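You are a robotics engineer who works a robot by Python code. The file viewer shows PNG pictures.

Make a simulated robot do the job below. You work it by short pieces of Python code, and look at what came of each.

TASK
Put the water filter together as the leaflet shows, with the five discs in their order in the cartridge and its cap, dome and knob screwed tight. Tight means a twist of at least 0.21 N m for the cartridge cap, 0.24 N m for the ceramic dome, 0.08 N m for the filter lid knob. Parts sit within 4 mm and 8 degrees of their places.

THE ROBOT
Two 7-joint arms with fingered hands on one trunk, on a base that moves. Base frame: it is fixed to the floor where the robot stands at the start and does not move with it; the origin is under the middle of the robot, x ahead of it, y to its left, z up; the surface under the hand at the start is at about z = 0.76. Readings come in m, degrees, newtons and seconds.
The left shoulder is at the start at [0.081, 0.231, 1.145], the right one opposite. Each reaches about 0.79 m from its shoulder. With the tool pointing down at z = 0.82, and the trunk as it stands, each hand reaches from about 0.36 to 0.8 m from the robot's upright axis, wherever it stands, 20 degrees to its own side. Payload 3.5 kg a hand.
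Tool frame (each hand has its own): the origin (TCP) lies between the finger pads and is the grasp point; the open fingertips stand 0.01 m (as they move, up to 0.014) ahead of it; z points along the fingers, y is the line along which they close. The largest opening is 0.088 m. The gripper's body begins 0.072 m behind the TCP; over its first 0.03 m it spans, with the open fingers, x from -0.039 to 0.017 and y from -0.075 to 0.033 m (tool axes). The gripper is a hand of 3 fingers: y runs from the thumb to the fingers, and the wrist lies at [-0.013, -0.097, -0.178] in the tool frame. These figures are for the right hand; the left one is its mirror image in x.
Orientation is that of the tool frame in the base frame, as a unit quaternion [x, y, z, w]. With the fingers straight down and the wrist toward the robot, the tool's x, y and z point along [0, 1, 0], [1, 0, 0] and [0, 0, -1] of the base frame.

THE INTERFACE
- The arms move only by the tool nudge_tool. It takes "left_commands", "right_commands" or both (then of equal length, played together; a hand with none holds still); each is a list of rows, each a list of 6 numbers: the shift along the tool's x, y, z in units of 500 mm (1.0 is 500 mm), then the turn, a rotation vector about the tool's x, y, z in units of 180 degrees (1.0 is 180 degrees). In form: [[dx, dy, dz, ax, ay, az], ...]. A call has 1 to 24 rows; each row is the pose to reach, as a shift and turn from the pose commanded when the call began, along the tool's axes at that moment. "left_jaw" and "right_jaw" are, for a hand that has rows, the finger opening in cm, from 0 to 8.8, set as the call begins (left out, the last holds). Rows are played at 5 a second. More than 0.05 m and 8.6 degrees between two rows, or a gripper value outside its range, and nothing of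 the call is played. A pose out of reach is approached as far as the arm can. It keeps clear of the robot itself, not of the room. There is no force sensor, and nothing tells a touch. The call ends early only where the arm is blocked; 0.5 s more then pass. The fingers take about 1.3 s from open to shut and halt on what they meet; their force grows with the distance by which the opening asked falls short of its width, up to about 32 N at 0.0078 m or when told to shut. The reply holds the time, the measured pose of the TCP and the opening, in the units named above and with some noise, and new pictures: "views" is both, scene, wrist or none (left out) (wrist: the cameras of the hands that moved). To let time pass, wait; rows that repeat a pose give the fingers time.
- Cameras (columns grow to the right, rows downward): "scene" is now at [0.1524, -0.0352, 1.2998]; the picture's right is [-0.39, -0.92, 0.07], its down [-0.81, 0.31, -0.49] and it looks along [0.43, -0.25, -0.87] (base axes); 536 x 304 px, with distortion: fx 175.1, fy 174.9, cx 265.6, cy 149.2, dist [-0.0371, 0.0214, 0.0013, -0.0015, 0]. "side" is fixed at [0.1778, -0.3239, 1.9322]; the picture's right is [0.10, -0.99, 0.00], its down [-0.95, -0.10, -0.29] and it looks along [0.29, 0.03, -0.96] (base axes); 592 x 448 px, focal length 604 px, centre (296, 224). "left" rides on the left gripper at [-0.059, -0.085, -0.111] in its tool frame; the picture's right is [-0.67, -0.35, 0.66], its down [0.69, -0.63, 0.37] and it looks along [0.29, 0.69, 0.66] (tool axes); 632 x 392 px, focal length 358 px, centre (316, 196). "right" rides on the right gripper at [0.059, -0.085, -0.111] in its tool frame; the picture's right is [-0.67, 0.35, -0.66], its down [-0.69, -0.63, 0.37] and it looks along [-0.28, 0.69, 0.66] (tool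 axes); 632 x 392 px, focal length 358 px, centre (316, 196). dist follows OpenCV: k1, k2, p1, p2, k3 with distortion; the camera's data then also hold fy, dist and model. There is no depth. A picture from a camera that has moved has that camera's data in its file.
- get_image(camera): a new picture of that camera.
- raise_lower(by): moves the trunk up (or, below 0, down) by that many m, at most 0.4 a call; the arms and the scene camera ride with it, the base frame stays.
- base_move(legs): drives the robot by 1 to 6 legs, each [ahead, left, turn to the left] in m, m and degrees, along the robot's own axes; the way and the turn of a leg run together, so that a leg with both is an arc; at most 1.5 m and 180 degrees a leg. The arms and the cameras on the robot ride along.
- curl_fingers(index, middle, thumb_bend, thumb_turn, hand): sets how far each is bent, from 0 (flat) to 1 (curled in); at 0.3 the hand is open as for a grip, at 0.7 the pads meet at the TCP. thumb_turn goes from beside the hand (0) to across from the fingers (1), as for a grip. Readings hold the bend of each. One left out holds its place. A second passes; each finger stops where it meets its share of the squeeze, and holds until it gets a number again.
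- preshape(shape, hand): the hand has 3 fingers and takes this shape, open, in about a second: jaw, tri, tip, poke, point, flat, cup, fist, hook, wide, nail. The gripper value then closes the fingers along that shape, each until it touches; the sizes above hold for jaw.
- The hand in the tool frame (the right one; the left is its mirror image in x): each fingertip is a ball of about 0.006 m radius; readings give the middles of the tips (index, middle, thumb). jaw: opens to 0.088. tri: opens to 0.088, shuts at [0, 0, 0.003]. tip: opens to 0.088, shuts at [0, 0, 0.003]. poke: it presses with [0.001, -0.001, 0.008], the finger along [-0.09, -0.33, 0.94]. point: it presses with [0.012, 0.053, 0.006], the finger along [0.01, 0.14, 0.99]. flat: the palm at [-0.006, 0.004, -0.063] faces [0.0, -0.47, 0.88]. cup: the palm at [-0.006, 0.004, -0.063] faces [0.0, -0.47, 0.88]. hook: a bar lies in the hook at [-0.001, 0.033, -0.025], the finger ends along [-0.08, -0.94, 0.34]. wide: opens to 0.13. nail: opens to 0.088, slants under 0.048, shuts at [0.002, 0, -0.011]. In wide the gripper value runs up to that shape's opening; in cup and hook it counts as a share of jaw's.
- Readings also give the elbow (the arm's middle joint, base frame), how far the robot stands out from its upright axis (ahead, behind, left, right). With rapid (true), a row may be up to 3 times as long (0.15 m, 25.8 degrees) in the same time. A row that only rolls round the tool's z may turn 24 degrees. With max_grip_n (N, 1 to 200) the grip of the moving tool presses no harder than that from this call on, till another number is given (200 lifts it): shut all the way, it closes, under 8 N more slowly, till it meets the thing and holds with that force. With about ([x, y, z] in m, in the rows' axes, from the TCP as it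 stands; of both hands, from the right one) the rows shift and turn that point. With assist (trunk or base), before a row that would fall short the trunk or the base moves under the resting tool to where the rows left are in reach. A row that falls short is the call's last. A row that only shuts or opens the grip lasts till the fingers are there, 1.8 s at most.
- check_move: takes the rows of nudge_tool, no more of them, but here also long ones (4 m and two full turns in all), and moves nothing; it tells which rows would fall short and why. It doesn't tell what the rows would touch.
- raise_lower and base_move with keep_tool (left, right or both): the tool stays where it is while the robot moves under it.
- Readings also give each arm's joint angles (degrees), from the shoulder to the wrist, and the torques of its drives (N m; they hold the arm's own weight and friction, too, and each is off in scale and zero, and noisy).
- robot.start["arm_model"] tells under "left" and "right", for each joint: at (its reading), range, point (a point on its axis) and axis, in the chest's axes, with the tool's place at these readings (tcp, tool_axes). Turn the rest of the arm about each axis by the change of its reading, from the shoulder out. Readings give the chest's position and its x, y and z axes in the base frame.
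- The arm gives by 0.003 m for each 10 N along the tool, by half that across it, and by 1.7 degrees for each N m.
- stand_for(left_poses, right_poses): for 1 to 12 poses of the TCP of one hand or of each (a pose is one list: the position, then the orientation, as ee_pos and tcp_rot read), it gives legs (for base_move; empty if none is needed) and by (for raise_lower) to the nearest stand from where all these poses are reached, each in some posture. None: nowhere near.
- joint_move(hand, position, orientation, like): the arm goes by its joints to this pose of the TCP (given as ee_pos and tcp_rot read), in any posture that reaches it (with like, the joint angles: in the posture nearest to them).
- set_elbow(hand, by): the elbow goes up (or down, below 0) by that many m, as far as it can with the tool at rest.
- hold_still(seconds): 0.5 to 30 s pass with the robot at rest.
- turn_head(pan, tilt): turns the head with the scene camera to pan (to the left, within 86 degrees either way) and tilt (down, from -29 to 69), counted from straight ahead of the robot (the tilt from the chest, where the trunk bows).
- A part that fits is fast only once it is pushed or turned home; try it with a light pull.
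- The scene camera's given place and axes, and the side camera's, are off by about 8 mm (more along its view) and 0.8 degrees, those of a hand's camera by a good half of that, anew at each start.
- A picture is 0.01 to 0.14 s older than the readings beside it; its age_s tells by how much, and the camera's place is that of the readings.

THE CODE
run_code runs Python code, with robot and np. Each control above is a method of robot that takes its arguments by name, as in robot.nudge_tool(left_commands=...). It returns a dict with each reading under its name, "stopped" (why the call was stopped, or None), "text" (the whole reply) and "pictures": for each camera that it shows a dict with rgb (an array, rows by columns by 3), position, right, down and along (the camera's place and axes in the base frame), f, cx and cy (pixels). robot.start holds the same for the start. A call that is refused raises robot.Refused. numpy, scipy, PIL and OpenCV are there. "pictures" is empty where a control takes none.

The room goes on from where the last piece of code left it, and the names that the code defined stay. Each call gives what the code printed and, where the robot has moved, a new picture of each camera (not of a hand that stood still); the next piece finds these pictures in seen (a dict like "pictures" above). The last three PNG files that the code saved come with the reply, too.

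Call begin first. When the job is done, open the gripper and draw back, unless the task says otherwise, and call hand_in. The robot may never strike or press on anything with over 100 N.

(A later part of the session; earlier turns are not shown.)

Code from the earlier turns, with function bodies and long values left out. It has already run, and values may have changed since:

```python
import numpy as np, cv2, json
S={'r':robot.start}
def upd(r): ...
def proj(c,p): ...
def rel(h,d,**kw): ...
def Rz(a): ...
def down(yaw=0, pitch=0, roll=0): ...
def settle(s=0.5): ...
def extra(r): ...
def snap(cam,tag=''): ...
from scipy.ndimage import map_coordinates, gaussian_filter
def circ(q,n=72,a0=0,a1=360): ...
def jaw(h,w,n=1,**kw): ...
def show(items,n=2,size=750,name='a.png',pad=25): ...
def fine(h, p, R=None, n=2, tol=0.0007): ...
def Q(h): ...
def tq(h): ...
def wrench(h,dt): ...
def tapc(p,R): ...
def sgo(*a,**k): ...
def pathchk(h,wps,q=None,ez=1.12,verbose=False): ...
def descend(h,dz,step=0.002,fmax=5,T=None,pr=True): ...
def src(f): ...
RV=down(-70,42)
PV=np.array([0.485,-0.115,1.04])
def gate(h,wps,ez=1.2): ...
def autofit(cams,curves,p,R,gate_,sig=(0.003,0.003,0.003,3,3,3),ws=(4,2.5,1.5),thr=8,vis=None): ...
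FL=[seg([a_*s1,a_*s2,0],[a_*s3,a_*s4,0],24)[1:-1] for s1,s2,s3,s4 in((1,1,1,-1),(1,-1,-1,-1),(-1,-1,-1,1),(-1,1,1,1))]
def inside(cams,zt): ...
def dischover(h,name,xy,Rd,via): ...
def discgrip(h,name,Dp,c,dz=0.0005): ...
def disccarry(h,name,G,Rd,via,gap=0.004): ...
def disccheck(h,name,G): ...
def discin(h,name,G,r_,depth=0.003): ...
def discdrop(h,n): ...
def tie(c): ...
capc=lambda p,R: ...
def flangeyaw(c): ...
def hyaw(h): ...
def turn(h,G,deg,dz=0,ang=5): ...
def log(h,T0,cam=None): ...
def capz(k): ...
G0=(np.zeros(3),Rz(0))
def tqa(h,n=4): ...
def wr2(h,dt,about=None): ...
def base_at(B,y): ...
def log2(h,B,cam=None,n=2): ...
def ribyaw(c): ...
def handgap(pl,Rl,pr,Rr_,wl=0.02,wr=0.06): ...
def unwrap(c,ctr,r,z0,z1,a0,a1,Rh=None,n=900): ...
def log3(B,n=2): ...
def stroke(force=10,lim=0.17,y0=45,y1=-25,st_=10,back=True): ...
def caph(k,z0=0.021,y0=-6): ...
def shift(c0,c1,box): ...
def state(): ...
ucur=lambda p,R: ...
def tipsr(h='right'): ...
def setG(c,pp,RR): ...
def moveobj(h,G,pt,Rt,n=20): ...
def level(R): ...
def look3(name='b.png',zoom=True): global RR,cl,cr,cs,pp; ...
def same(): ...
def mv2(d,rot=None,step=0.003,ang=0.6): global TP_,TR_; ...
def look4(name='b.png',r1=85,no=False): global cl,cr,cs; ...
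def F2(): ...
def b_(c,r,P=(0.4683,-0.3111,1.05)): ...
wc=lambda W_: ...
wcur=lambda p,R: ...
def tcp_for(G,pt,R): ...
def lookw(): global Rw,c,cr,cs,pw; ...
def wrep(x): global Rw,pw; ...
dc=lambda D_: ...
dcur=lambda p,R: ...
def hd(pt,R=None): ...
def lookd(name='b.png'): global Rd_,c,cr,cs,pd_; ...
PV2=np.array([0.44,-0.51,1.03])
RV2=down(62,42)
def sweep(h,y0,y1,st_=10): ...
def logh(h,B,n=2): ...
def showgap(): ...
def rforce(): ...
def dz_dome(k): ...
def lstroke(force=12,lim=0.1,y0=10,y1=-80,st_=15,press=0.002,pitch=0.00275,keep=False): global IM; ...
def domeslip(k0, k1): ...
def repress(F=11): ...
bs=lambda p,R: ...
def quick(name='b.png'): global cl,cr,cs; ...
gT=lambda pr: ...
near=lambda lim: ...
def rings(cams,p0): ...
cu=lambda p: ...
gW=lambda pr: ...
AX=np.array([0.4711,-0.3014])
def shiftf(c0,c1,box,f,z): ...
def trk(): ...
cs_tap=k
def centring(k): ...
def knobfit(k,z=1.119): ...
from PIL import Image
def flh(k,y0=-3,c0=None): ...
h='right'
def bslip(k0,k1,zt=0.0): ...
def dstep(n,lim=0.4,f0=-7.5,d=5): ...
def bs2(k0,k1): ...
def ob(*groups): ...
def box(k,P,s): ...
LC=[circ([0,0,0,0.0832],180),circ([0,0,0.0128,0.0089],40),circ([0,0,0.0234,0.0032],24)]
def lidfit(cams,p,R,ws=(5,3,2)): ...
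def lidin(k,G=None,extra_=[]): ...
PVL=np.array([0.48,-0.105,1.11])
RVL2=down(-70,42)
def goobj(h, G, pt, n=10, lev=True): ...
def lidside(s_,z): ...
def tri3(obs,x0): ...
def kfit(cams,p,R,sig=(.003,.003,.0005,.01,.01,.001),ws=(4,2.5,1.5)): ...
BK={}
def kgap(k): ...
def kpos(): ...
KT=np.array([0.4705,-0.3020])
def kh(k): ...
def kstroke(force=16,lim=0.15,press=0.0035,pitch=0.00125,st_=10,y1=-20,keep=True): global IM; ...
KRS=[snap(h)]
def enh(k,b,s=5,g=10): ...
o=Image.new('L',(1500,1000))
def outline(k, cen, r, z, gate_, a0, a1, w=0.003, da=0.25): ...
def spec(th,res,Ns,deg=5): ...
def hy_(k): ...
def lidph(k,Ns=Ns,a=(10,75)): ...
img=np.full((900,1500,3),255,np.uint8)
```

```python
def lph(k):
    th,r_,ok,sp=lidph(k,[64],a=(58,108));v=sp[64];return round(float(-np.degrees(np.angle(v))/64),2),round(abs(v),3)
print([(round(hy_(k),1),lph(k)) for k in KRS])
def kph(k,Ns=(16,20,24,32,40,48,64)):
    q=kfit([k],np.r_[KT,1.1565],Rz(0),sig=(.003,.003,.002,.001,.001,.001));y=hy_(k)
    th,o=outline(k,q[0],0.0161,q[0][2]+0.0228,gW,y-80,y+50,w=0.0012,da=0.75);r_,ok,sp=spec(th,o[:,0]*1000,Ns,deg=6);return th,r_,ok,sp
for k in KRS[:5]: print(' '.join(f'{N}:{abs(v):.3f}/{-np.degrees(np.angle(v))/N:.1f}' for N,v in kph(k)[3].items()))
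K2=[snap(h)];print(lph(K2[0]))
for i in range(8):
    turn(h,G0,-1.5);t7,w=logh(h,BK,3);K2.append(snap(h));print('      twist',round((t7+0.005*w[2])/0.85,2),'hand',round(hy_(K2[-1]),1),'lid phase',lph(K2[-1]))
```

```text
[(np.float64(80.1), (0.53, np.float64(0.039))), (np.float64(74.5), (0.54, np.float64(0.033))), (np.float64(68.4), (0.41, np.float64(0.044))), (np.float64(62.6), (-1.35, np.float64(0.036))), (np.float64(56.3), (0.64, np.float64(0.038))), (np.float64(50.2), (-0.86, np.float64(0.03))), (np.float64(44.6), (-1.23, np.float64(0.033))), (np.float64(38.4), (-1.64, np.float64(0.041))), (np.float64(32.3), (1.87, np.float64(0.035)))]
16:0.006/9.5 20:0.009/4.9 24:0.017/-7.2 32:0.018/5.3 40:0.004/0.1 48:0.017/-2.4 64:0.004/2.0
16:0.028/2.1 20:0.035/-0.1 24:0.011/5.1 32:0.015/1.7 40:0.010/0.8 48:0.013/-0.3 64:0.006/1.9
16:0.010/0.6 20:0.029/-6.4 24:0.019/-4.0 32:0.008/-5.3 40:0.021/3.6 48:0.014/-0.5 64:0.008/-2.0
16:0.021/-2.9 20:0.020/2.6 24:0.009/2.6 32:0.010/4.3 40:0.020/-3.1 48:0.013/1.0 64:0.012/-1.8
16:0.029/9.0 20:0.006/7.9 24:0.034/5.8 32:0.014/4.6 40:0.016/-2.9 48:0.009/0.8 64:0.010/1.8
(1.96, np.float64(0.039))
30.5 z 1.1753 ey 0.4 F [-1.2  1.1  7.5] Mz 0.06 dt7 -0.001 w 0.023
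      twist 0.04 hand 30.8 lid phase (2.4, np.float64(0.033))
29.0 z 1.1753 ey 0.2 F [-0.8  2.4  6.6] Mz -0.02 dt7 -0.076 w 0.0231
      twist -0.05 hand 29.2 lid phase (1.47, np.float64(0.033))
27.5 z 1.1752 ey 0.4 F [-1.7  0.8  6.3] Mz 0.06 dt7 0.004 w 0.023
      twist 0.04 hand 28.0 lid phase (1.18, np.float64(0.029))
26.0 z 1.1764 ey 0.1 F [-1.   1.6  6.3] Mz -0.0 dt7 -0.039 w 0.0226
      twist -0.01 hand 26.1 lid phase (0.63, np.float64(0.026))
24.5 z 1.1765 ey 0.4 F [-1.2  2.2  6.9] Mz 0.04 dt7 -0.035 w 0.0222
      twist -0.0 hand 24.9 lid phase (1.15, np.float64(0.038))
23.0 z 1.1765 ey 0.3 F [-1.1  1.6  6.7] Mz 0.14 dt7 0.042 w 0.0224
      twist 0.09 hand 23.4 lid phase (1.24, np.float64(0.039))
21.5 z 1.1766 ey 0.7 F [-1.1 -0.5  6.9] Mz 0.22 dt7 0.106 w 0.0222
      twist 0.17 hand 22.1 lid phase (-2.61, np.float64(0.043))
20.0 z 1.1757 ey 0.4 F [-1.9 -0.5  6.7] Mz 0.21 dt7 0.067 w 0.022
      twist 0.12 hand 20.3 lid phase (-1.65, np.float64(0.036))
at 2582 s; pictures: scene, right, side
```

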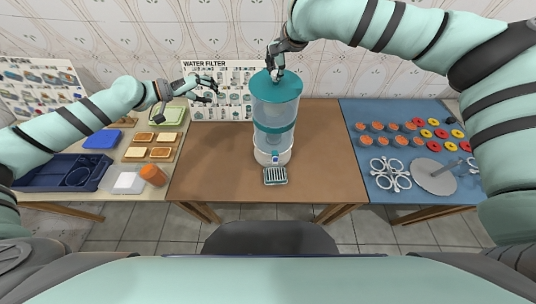

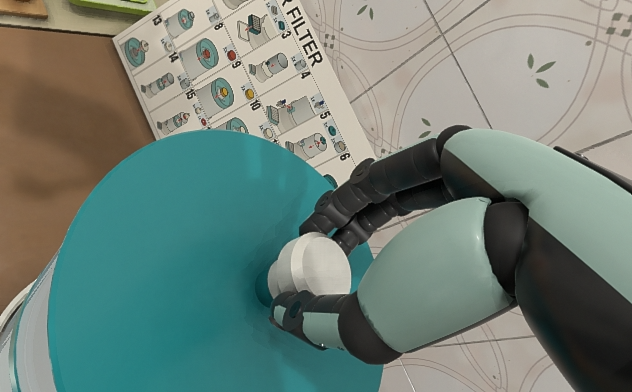

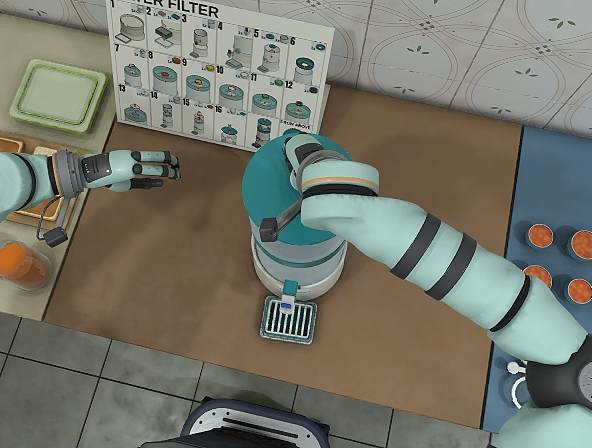

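```python
for i in range(8):
    rel(h,[0,0,0.001],quiet=True);t7,w=logh(h,BK,1)
    if w[2]<1.5: break
jaw(h,4.6);settle()
for i in range(3): settle();print(lph(snap(h)))
l=snap('left');s_=snap('side');print(kh(l),lidside(s_,1.141));print(flh(l,y0=-2)[:3])
q=flh(l,y0=-2)[3]
show([(l,[q[0]+q[1].apply(L) for L in FL],[380,110,580,310]),(l,[],[380,110,580,310],'no')],n=2,size=780,name='b.png')
PL=np.array([0.471,-0.243,1.153]);RPL=down(-78,25)
for y in (30,20,0,-20): print(y,handgap(PL,RPL,np.r_[KT,1.178],down(y),wl=0.02,wr=0.046))
pathchk('left',[(np.array([0.475,-0.13,1.20]),RPL),(PL+[0,0,0.04],RPL),(PL,RPL)],ez=1.25)
```

```text
20.0 z 1.1758 ey 0.4 F [-0.9  0.7  5.3] Mz 0.08 dt7 0.077 w 0.0221
20.0 z 1.176 ey 0.4 F [-1.9 -0.7  2.5] Mz 0.17 dt7 0.087 w 0.0221
20.0 z 1.176 ey 0.3 F [-0.   0.5  3.1] Mz 0.02 dt7 0.027 w 0.0223
20.0 z 1.1761 ey 0.2 F [-1.2 -0.3  1.3] Mz 0.13 dt7 0.057 w 0.0238
(-2.22, np.float64(0.035))
(-2.25, np.float64(0.035))
(-2.24, np.float64(0.031))
26.18 (array([ 0.4731, -0.3022,  1.141 ]), [119], 0.26)
(-0.4, array([ 0.4691, -0.2972,  1.0087]), [4, 6, 15])
30 0.0082
20 0.013
0 0.0232
-20 0.0212
left max err 0.0 j4 94 98 min clear (0.035, 'filter', 16) end [ 66.  51. -55.  94. 118. -45. -18.]
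at 2589 s; pictures: scene, right, side, b.png
```

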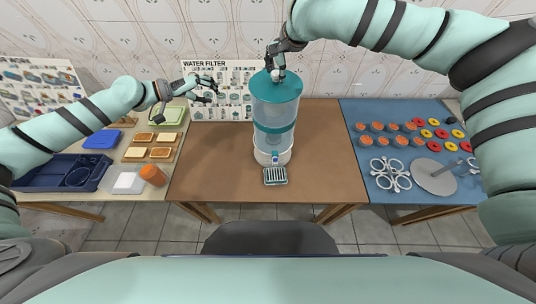

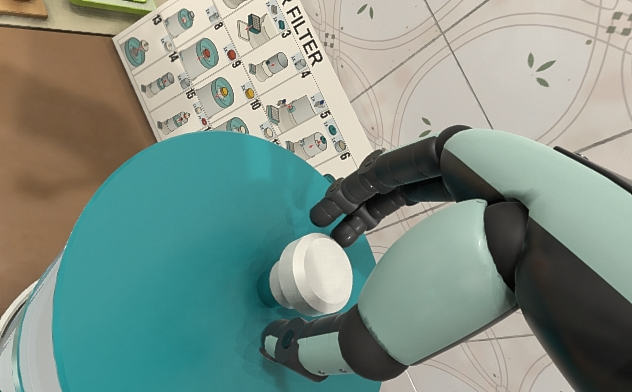

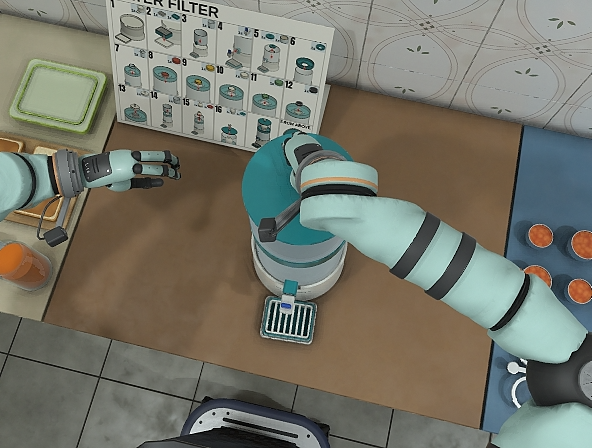

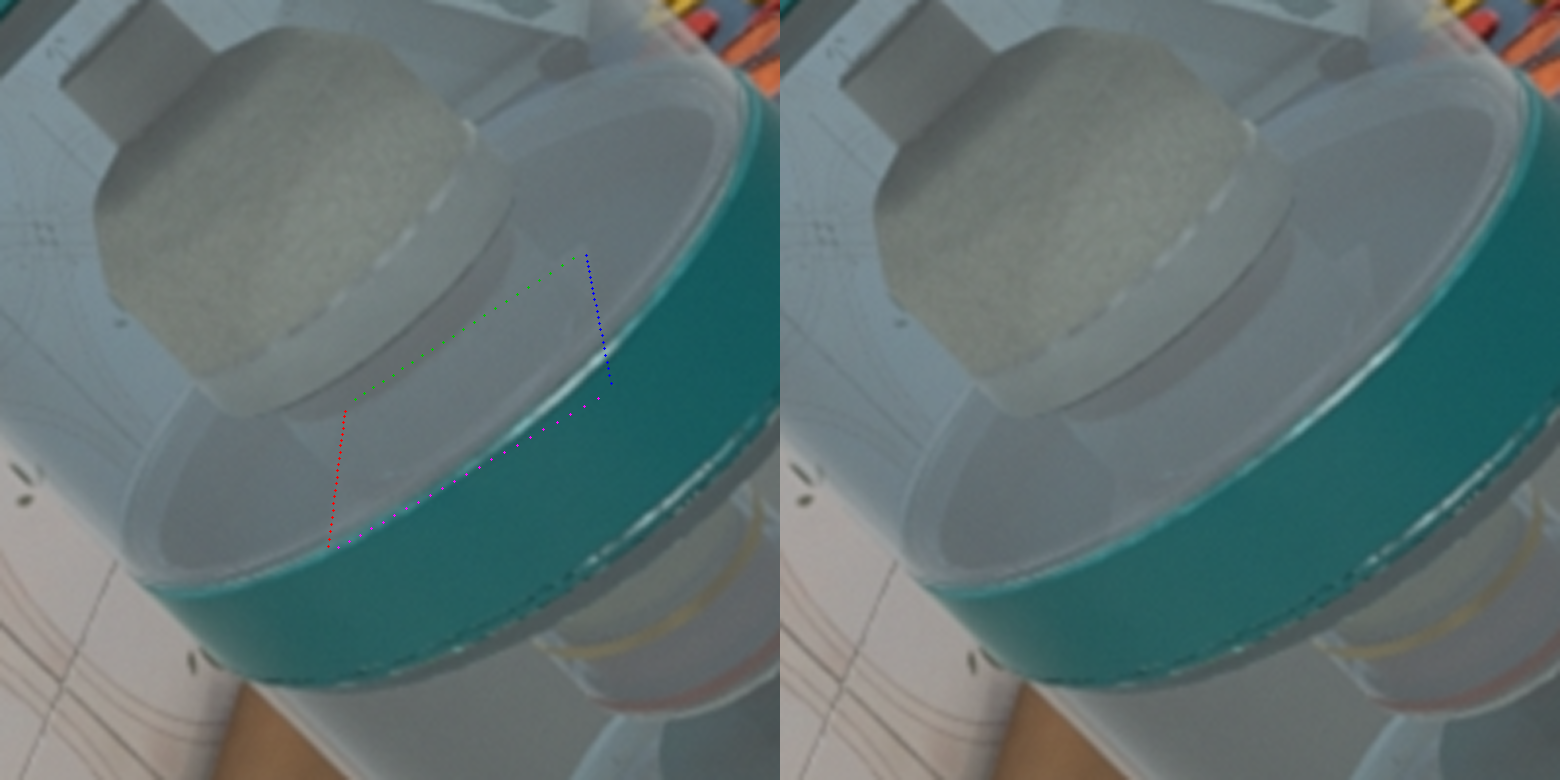

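```python
turn(h,G0,12-hyaw(h));turn(h,G0,-4)
r=upd(robot.preshape(shape='poke',hand='left'));print(extra(r),r['left_fingertips'])
PL=np.array([0.471,-0.240,1.153])
sgo('left',np.array([0.475,-0.13,1.20]),RPL,ez=1.18,cmin=0)
sgo('left',PL+[0,0.01,0.03],RPL,ez=1.18,cmin=0,step=0.015)
c=fine('left',PL+[0,0,0.012]);print(S['r']['left_fingertips'],Q('left'))
kr=snap(h);Image.fromarray(c['rgb']).resize((1264,784),Image.LANCZOS).save('b.png')
print(lph(kr))
```

```text
[] [[0.0002, 0.0124, 0.004], [0.0076, -0.0015, -0.0346], [-0.0274, 0.0336, -0.0261]]
left p [ 0.4734 -0.1305  1.2025] err [-1.6 -0.5  2.5] [ 0.2 -0.2  0.3] w 0.0 elb [0.23 0.22 1.31]
left p [ 0.4691 -0.2307  1.1877] err [-1.9 -0.7  4.7] [ 0.  -0.1 -0.2] w 0.0 elb [0.27 0.16 1.3 ]
fine left [ 0.4722 -0.2392  1.166 ] [1.2 0.8 1. ]
[[-0.0008, 0.0073, 0.0049], [0.0082, -0.0025, -0.0388], [-0.028, 0.0337, -0.0251]] [ 73.7  55.7 -65.1  95.  126.5 -38.6 -23.6]
(-1.55, np.float64(0.027))
at 2600 s; pictures: scene, right, left, side, b.png
```

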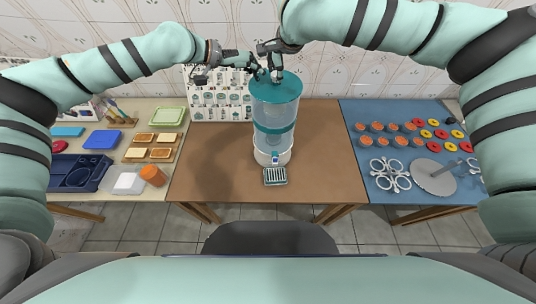

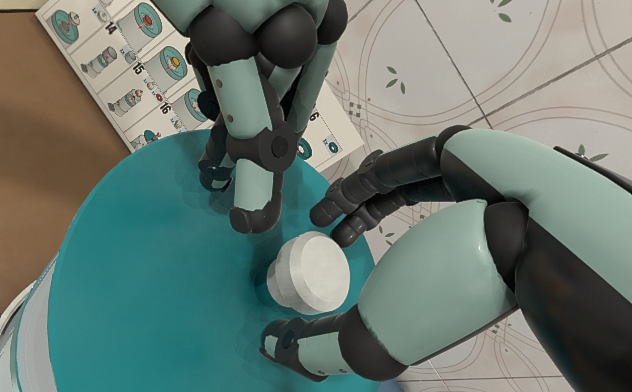

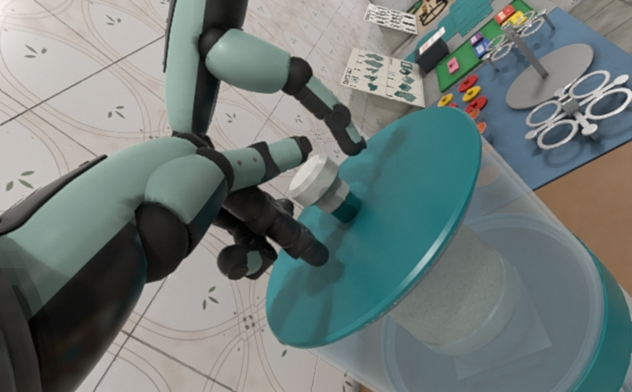

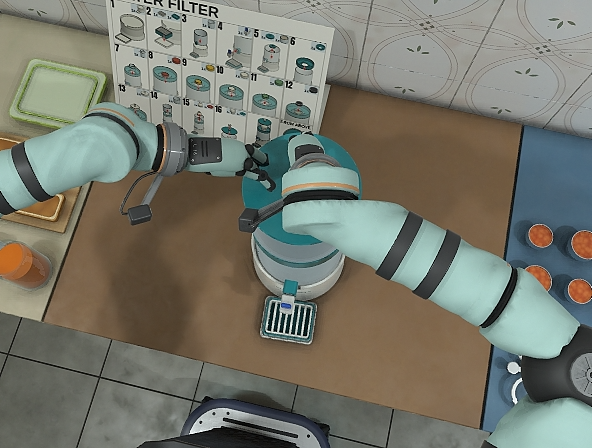

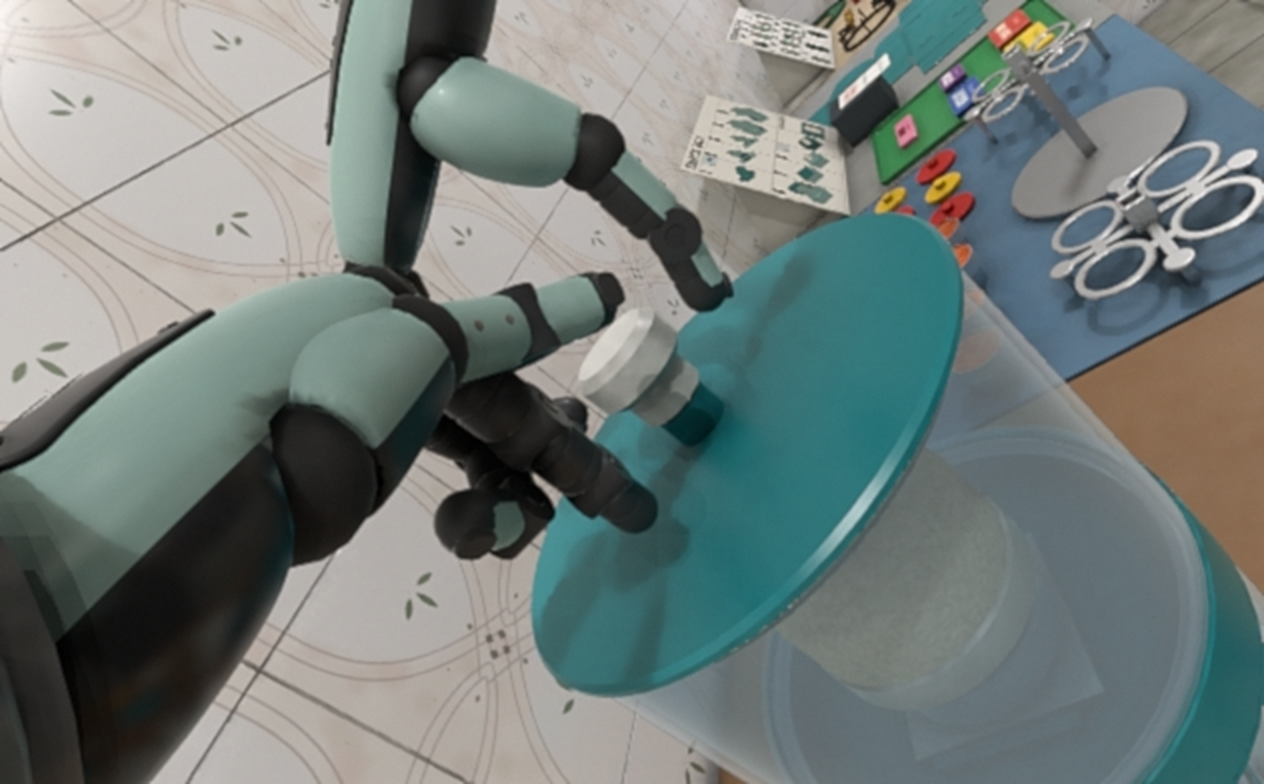

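```python
def lph(k):
    y=hy_(k);th,r_,ok,sp=lidph(k,[64],a=(100-y,136-y));v=sp[64];return round(float(-np.degrees(np.angle(v))/64),2),round(abs(v),3)
print(lph(snap(h)),lph(snap(h)))
TL=tq('left')
hit=descend('left',0.022,step=0.001,fmax=6.5,T=TL);print(hit,S['r']['left_fingertips'])
k=snap(h);print(lph(k));l=snap('left')
p,n_,e_,k=kpos();e=np.r_[p[:2],1.1785]-k['tool'][0];print('knob',p.round(4),n_,e_,'hand off',(e*1000).round(1))
Image.fromarray(l['rgb']).resize((1264,784),Image.LANCZOS).save('b.png')
```

```text
(-1.91, np.float64(0.027)) (-1.96, np.float64(0.026))
1.1603 [-2.2 -1.5  3.1] [ 1.  -1.2 -1. ]
1.1593 [-0.1 -2.5  4.3] [-0.3 -0.4 -0.2]
1.1583 [-0.7 -2.6  4. ] [ 0.7 -1.  -0.6]
1.1573 [-0.7 -2.4  4.9] [ 0.9 -0.8 -1. ]
1.1563 [ 0.4 -1.   3.6] [-1.3  1.   0.4]
1.1553 [-1.4 -0.9  4.3] [-0.8  0.6  0.2]
1.1543 [-0.9 -0.4  4.8] [-0.3  0.7 -0.2]
1.1533 [-1.7 -2.2  4.4] [ 0.9 -1.2 -0.3]
1.1523 [-0.7 -0.1  4.6] [ 1.  -0.5 -0.6]
1.1513 [ 0.2 -0.5  3.6] [ 1.1 -0.3  0. ]
1.1503 [ 0.1 -0.3  4.4] [-0.9 -0.3 -0.6]
1.1493 [-1.  -0.5  4.5] [0.1 0.8 0.7]
1.1483 [ 0.1 -1.6  4. ] [-0.3 -0.3 -0.1]
1.1473 [ 0.4 -2.   4.5] [ 0.9 -1.9 -0.7]
1.1463 [-0.6 -1.2  4.6] [ 0.8 -0.4 -0.9]
1.1453 [-1.7 -0.9  4.5] [-0.6 -1.1  1.4]
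1.1443 [-1.2 -1.3  5.5] [-0.4 -1.4  2.4]
1.1433 [-1.2 -2.2  7.3] [ 0.5 -3.   4.7]
1.1423 [-1.1 -2.2  8.4] [ 0.9 -3.9  6.1]
1.1413 [-1.  -2.3  9.5] [ 0.  -3.1  7. ]
True [[-0.0018, 0.0015, 0.0035], [0.0082, -0.0025, -0.0388], [-0.029, 0.0338, -0.0266]]
(-1.98, np.float64(0.024))
knob [ 0.4711 -0.3021  1.1565] [17] 0.75 hand off [0.3 0.5 1.5]
at 2614 s; pictures: scene, left, side, b.png
```

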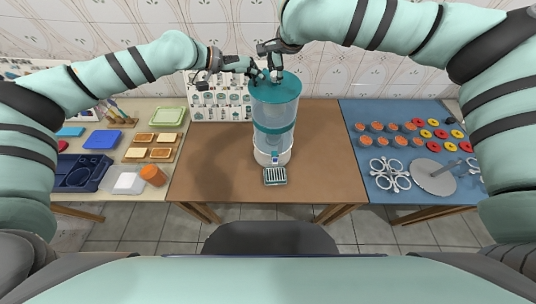

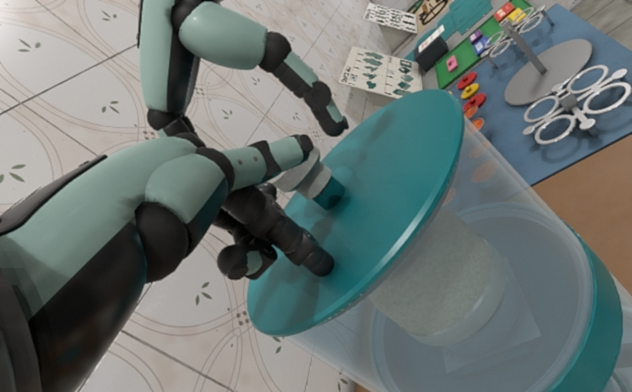

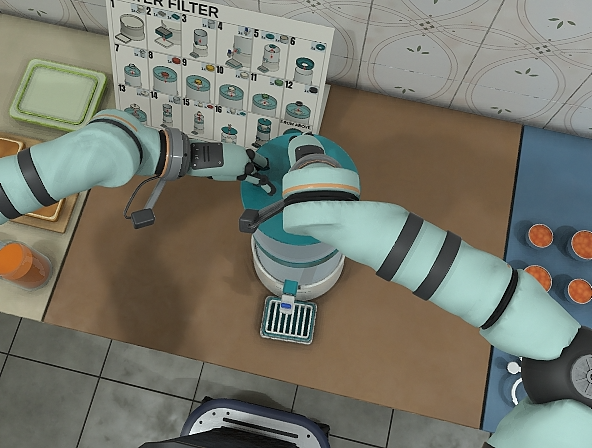

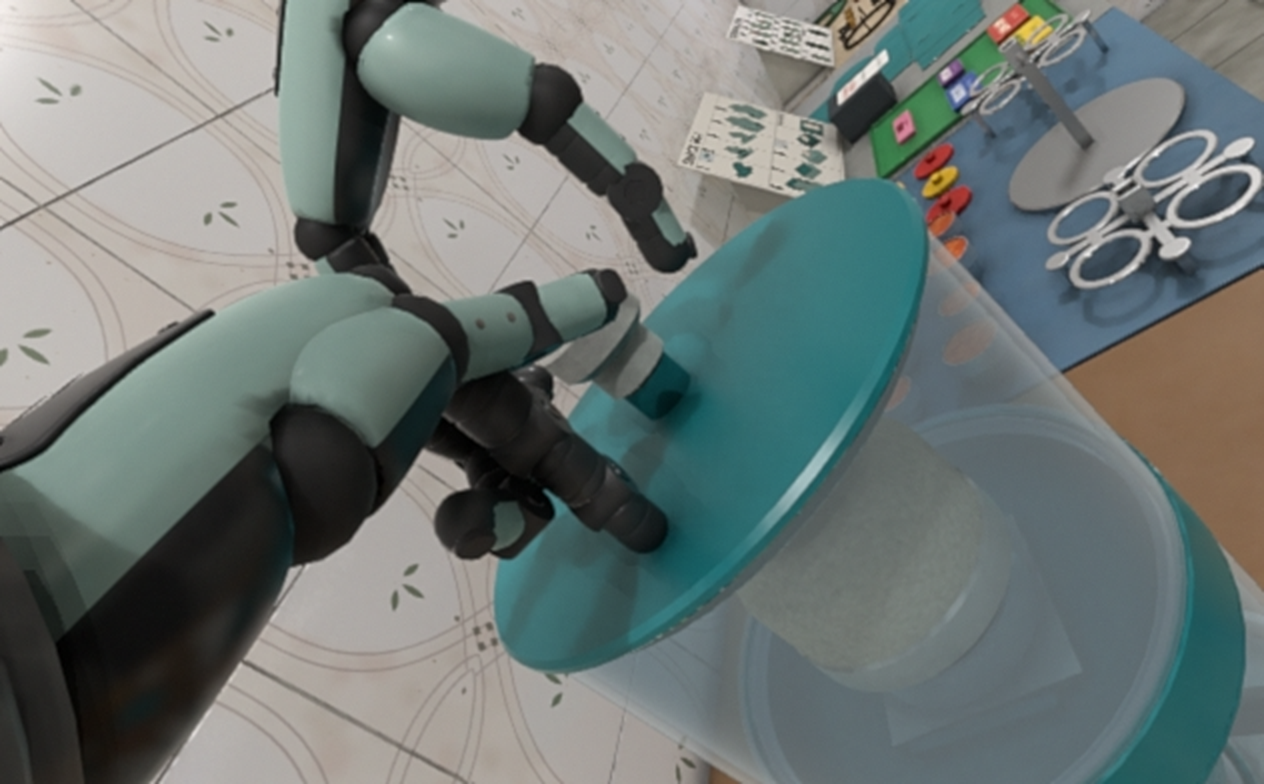

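```python
def cent2(k):
    q=autofit([k],[circ([0,0,0,0.0876],180)],np.r_[AX+[0.001,0],0.868],Rz(0),gW,sig=(.004,.004,.00001,.01,.01,.01),ws=(4,2.5,1.5),thr=10,vis=near(-0.01));b=q[0][:2]
    q=autofit([k],[circ([0,0,0,0.0806],180)],np.r_[AX,1.002],Rz(0),gT,sig=(.004,.004,.00001,.01,.01,.01),ws=(4,2.5,1.5),thr=8,vis=near(0.0));c_=q[0][:2]
    t_=lidside(k,1.141)[0][:2]
    print('base',b.round(4),'collar-base',((c_-b)*1000).round(1),'lid-base',((t_-b)*1000).round(1));return b,c_,t_
cent2(snap('side'))
for i in range(3):
    rel('left',[0,-0.001,0],quiet=True);settle();w=wrench('left',tq('left')-TL)[:3];print(w.round(1),S['r']['left_fingertips'][0]);cent2(snap('side'))
    if w[1]>-1.2: break
```

```text
base [ 0.4723 -0.3018] collar-base [-0.9  1.3] lid-base [0.5 1.5]
[ 0.6 -4.6  7.3] [-0.002, -0.0001, 0.0028]
base [ 0.4723 -0.3018] collar-base [-1.3  1.3] lid-base [0.6 1.6]
[ 3.4 -3.3  8.2] [-0.0017, -0.0008, 0.0028]
base [ 0.4722 -0.3018] collar-base [-1.1  1.6] lid-base [0.5 1.3]
[ 2.5 -3.1  7.4] [-0.0016, 0.0002, 0.0016]
base [ 0.4722 -0.3018] collar-base [-0.3  1. ] lid-base [0.5 1.4]
at 2617 s; pictures: scene, side
```

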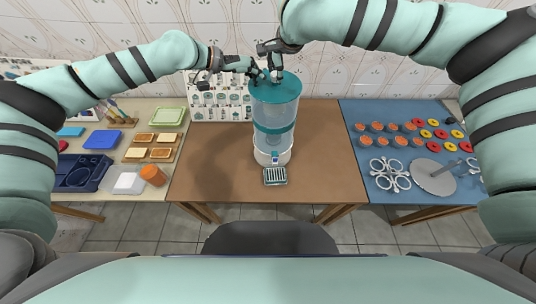

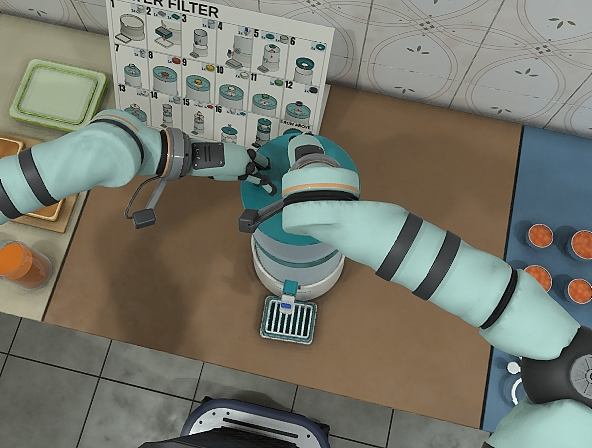

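```python
k=snap(h);e=np.array([0.471,-0.3008,1.1782])-k['tool'][0];print(e);rel(h,e*0.8,quiet=True)
turn(h,G0,3);turn(h,G0,-2)
t7f,w=logh(h,BK,4)
jaw(h,3.6);jaw(h,0,max_grip_n=20);rel(h,[0,0,-0.0012],quiet=True);t70,w0=logh(h,BK,5);K3=[snap(h)];print(lph(K3[0]),S['r']['right_fingertips'])
for i in range(8):
    turn(h,G0,-2);t7,w=logh(h,BK,5);K3.append(snap(h));tw=(t7-t70)/0.85
    print('      twist',round(tw,2),'hand',round(hy_(K3[-1]),1),'lid phase',lph(K3[-1]),'left',wrench('left',tq('left')-TL)[:3].round(1),S['r']['right_fingertips'][2])
    if tw>0.2 or np.linalg.norm(w[:2])>7: break
```

```text
[0.0005 0.0003 0.0008]
9.0 z 1.1769 ey 0.2 F [-1.5 -0.9 -0. ] Mz 0.03 dt7 0.003 w 0.0455
9.0 z 1.1763 ey 0.1 F [ 1.  -1.8  2.3] Mz -0.1 dt7 -0.011 w 0.0214
(-1.83, np.float64(0.034)) [[0.008, 0.0166, 0.0029], [-0.0077, 0.0166, 0.0032], [0.0006, -0.0202, 0.0025]]
7.0 z 1.1762 ey 0.3 F [-2.6  0.3  0.6] Mz 0.14 dt7 0.031 w 0.0196
      twist 0.05 hand 7.3 lid phase (-1.79, np.float64(0.026)) left [ 0.8 -5.2  8.2] [0.0004, -0.0201, 0.0018]
5.0 z 1.1769 ey 0.5 F [-0.5  0.5  0.3] Mz 0.15 dt7 0.036 w 0.0198
      twist 0.06 hand 5.4 lid phase (-1.81, np.float64(0.03)) left [-0.4 -4.3  8. ] [0.0004, -0.0201, 0.0018]
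3.0 z 1.1769 ey 0.4 F [-2.5  0.9  0.1] Mz 0.26 dt7 0.137 w 0.0201
      twist 0.17 hand 3.4 lid phase (-2.31, np.float64(0.033)) left [ 0.4 -4.3  7.4] [0.0004, -0.0201, 0.0018]
1.0 z 1.1769 ey 0.6 F [-3.8 -1.2 -0.1] Mz 0.35 dt7 0.257 w 0.0199
      twist 0.32 hand 1.5 lid phase (2.1, np.float64(0.038)) left [ 1.4 -4.   7.3] [0.0005, -0.0205, 0.0023]
at 2647 s; pictures: scene, right, side
```

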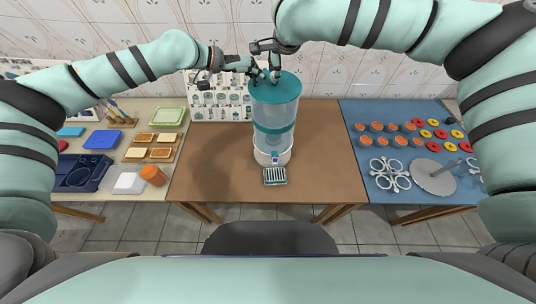

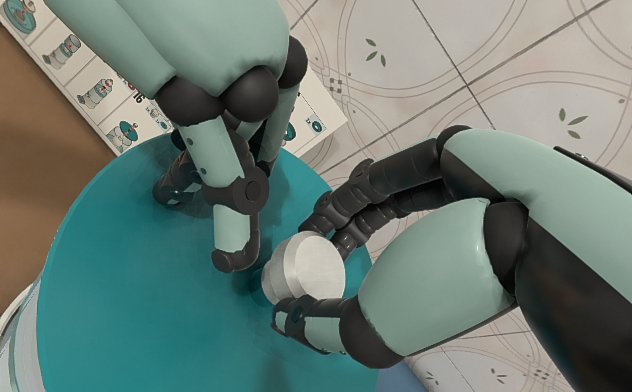

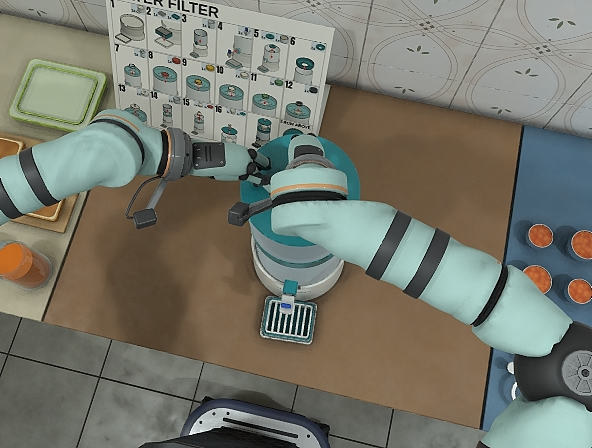

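```python
turn(h,G0,0.8);jaw(h,4.8,n=3);settle();logh(h,BK)
rel(h,[0,0,0.03],step=0.008,quiet=True)
for i in range(4): rel('left',[0,0.0005,0.002],quiet=True)
rel('left',[0,0.005,0.025],step=0.008,quiet=True)
sgo('left',np.array([0.475,-0.12,1.20]),RPL,ez=1.18,cmin=0)
r=upd(robot.preshape(shape='tri',hand='left'))
gate(h,[(np.r_[KT,1.24],down(30)),(np.array([0.42,-0.52,1.2]),down(60,28))],ez=1.25)
sgo(h,np.r_[KT,1.24],down(30),cmin=0)
sgo(h,np.array([0.42,-0.52,1.2]),down(60,28),cmin=0)
sgo('left',PVL,RVL2,ez=1.15,jaw=2.5);settle()
s_=snap('side');l=snap('left');kr=snap(h);cent2(s_);print(kh(l))
Image.fromarray(s_['rgb']).crop((220,120,400,360)).resize((900,1200),Image.BICUBIC).save('b.png')
Image.fromarray(l['rgb']).crop((280,0,632,392)).resize((1056,1176),Image.BICUBIC).save('c.png')
```

```text
1.8 z 1.1758 ey 0.1 F [-1.8 -0.6 -0.4] Mz 0.03 dt7 0.013 w 0.0484
left p [ 0.4717 -0.1228  1.2053] err [-3.3 -2.8  5.3] [ 0.1 -0.1 -0.1] w 0.0 elb [0.23 0.22 1.3 ]
right gate err 0.0 j4 89 102 end [ 45.  71. -27.  93. 145. -67. -32.]
right p [ 0.4694 -0.3033  1.2367] err [-1.1 -1.3 -3.3] [-0.1  0.2  0.3] w 0.0484 elb [ 0.23 -0.59  1.35]
right p [ 0.4193 -0.524   1.1984] err [-0.7 -4.  -1.6] [-0.2  0.4  0.1] w 0.0483 elb [ 0.07 -0.73  1.23]
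left p [ 0.4776 -0.1087  1.1163] err [-2.4 -3.7  6.3] [0.3 0.3 0. ] w 0.0164 elb [0.18 0.24 1.18]
base [ 0.4722 -0.3017] collar-base [-1.3  0.6] lid-base [-1.2  2. ]
26.8
at 2672 s; pictures: scene, right, left, side, b.png, c.png
```

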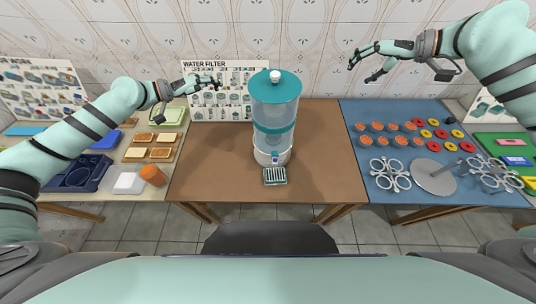

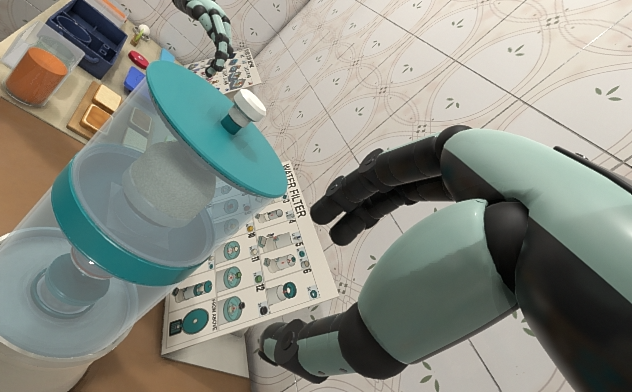

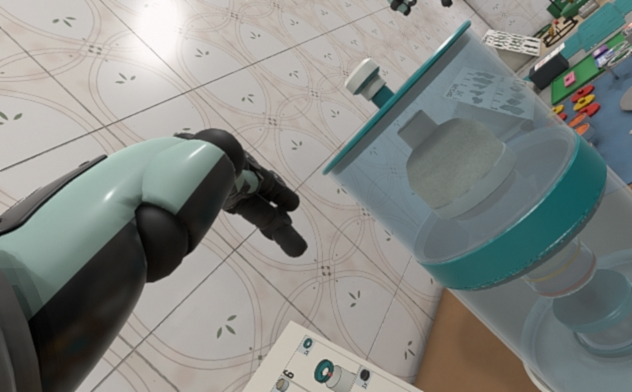

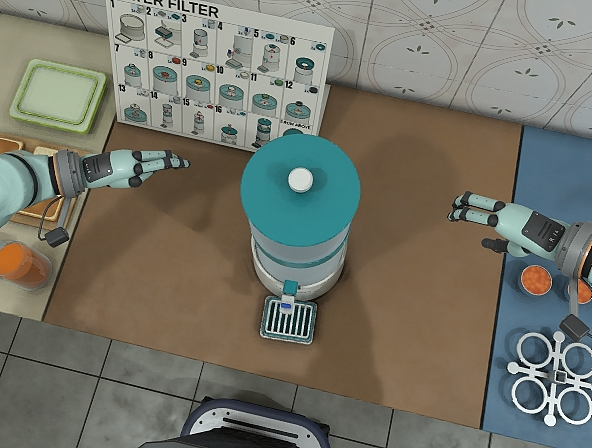

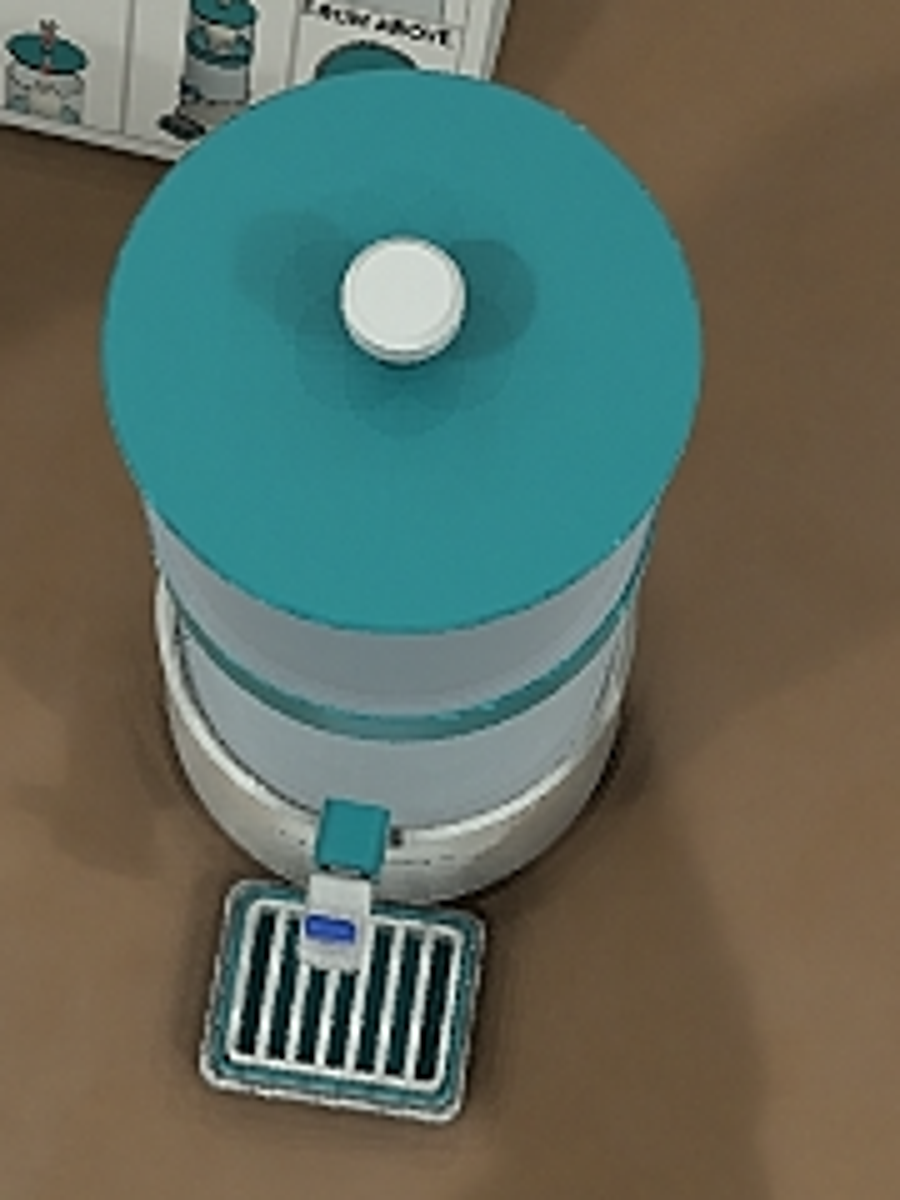

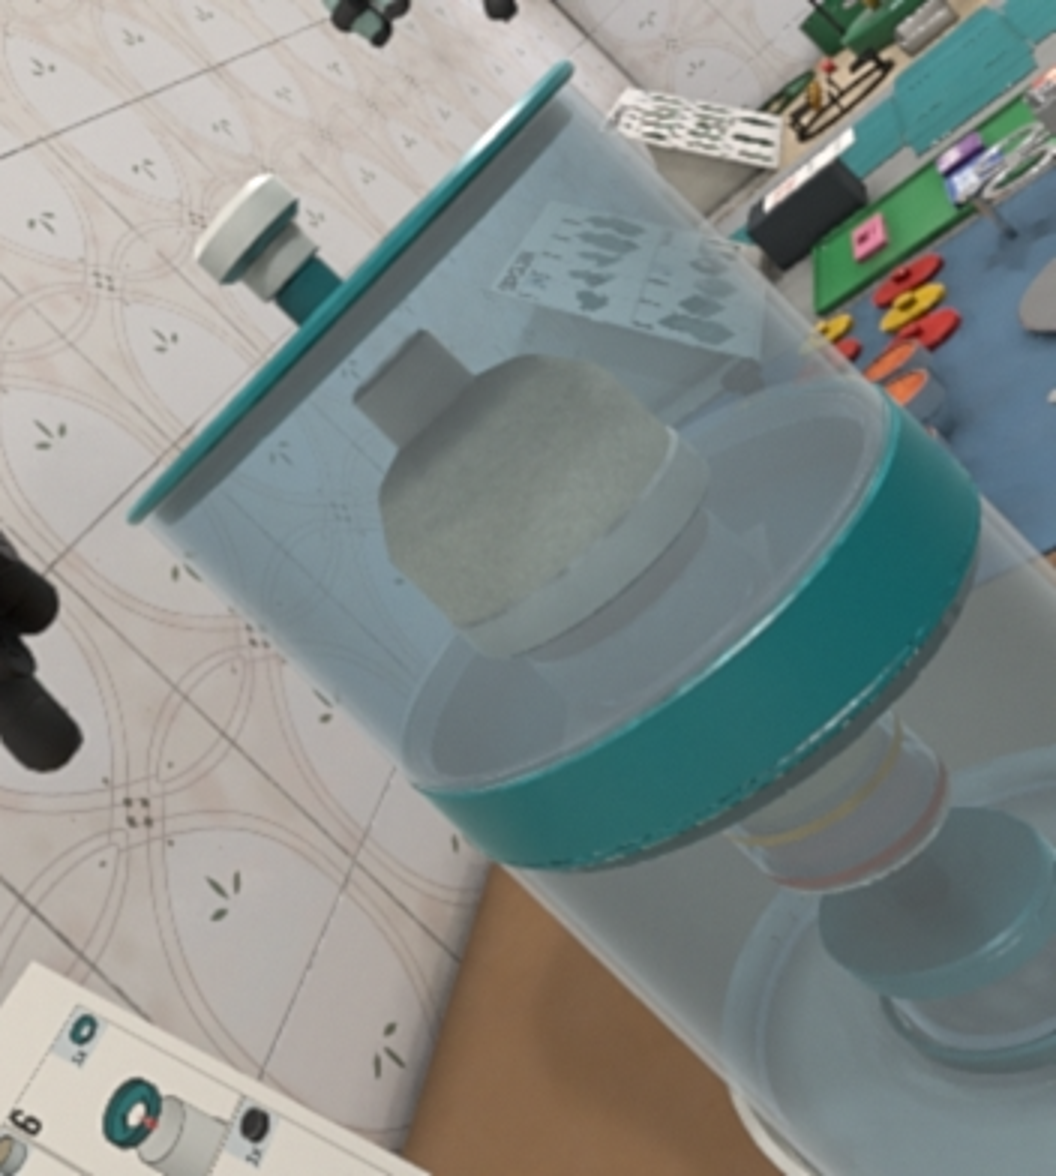

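```python
gate(h,[(PV2,RV2)],ez=1.15);gate('left',[(PV,RV)],ez=1.15)
sgo(h,PV2,RV2,ez=1.08);sgo('left',PV,RV,ez=1.08);settle()
kr=snap(h);kl=snap('left');s_=snap('side')
Image.fromarray(kr['rgb']).crop((0,0,330,392)).resize((990,1176),Image.BICUBIC).save('b.png')
Image.fromarray(kl['rgb']).crop((302,0,632,392)).resize((990,1176),Image.BICUBIC).save('c.png')
o=Image.new('RGB',(1500,1050))
for i,m in enumerate([cs_tap,s_]):o.paste(Image.fromarray(m['rgb']).crop((255,255,330,360)).resize((750,1050),Image.BICUBIC),(i*750,0))
o.save('d.png')
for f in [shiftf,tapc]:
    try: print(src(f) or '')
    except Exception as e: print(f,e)
```

```text
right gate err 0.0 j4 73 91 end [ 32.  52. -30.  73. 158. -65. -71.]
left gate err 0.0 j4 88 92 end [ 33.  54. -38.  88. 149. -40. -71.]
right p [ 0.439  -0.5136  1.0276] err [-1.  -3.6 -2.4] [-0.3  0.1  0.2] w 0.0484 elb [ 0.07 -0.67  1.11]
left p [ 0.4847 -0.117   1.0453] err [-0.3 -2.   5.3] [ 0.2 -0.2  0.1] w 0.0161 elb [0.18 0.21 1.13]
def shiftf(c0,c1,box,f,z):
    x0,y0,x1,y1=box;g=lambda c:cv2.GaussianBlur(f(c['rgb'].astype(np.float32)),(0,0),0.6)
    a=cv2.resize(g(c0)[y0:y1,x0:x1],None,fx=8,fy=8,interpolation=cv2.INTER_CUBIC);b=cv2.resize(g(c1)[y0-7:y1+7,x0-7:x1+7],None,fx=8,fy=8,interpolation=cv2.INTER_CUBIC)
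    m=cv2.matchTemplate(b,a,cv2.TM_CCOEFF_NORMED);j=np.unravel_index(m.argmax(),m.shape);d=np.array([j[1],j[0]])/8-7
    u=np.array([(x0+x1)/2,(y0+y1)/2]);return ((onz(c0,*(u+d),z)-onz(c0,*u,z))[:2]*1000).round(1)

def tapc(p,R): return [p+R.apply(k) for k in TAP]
at 2680 s; pictures: scene, right, left, side, b.png, c.png, d.png
```

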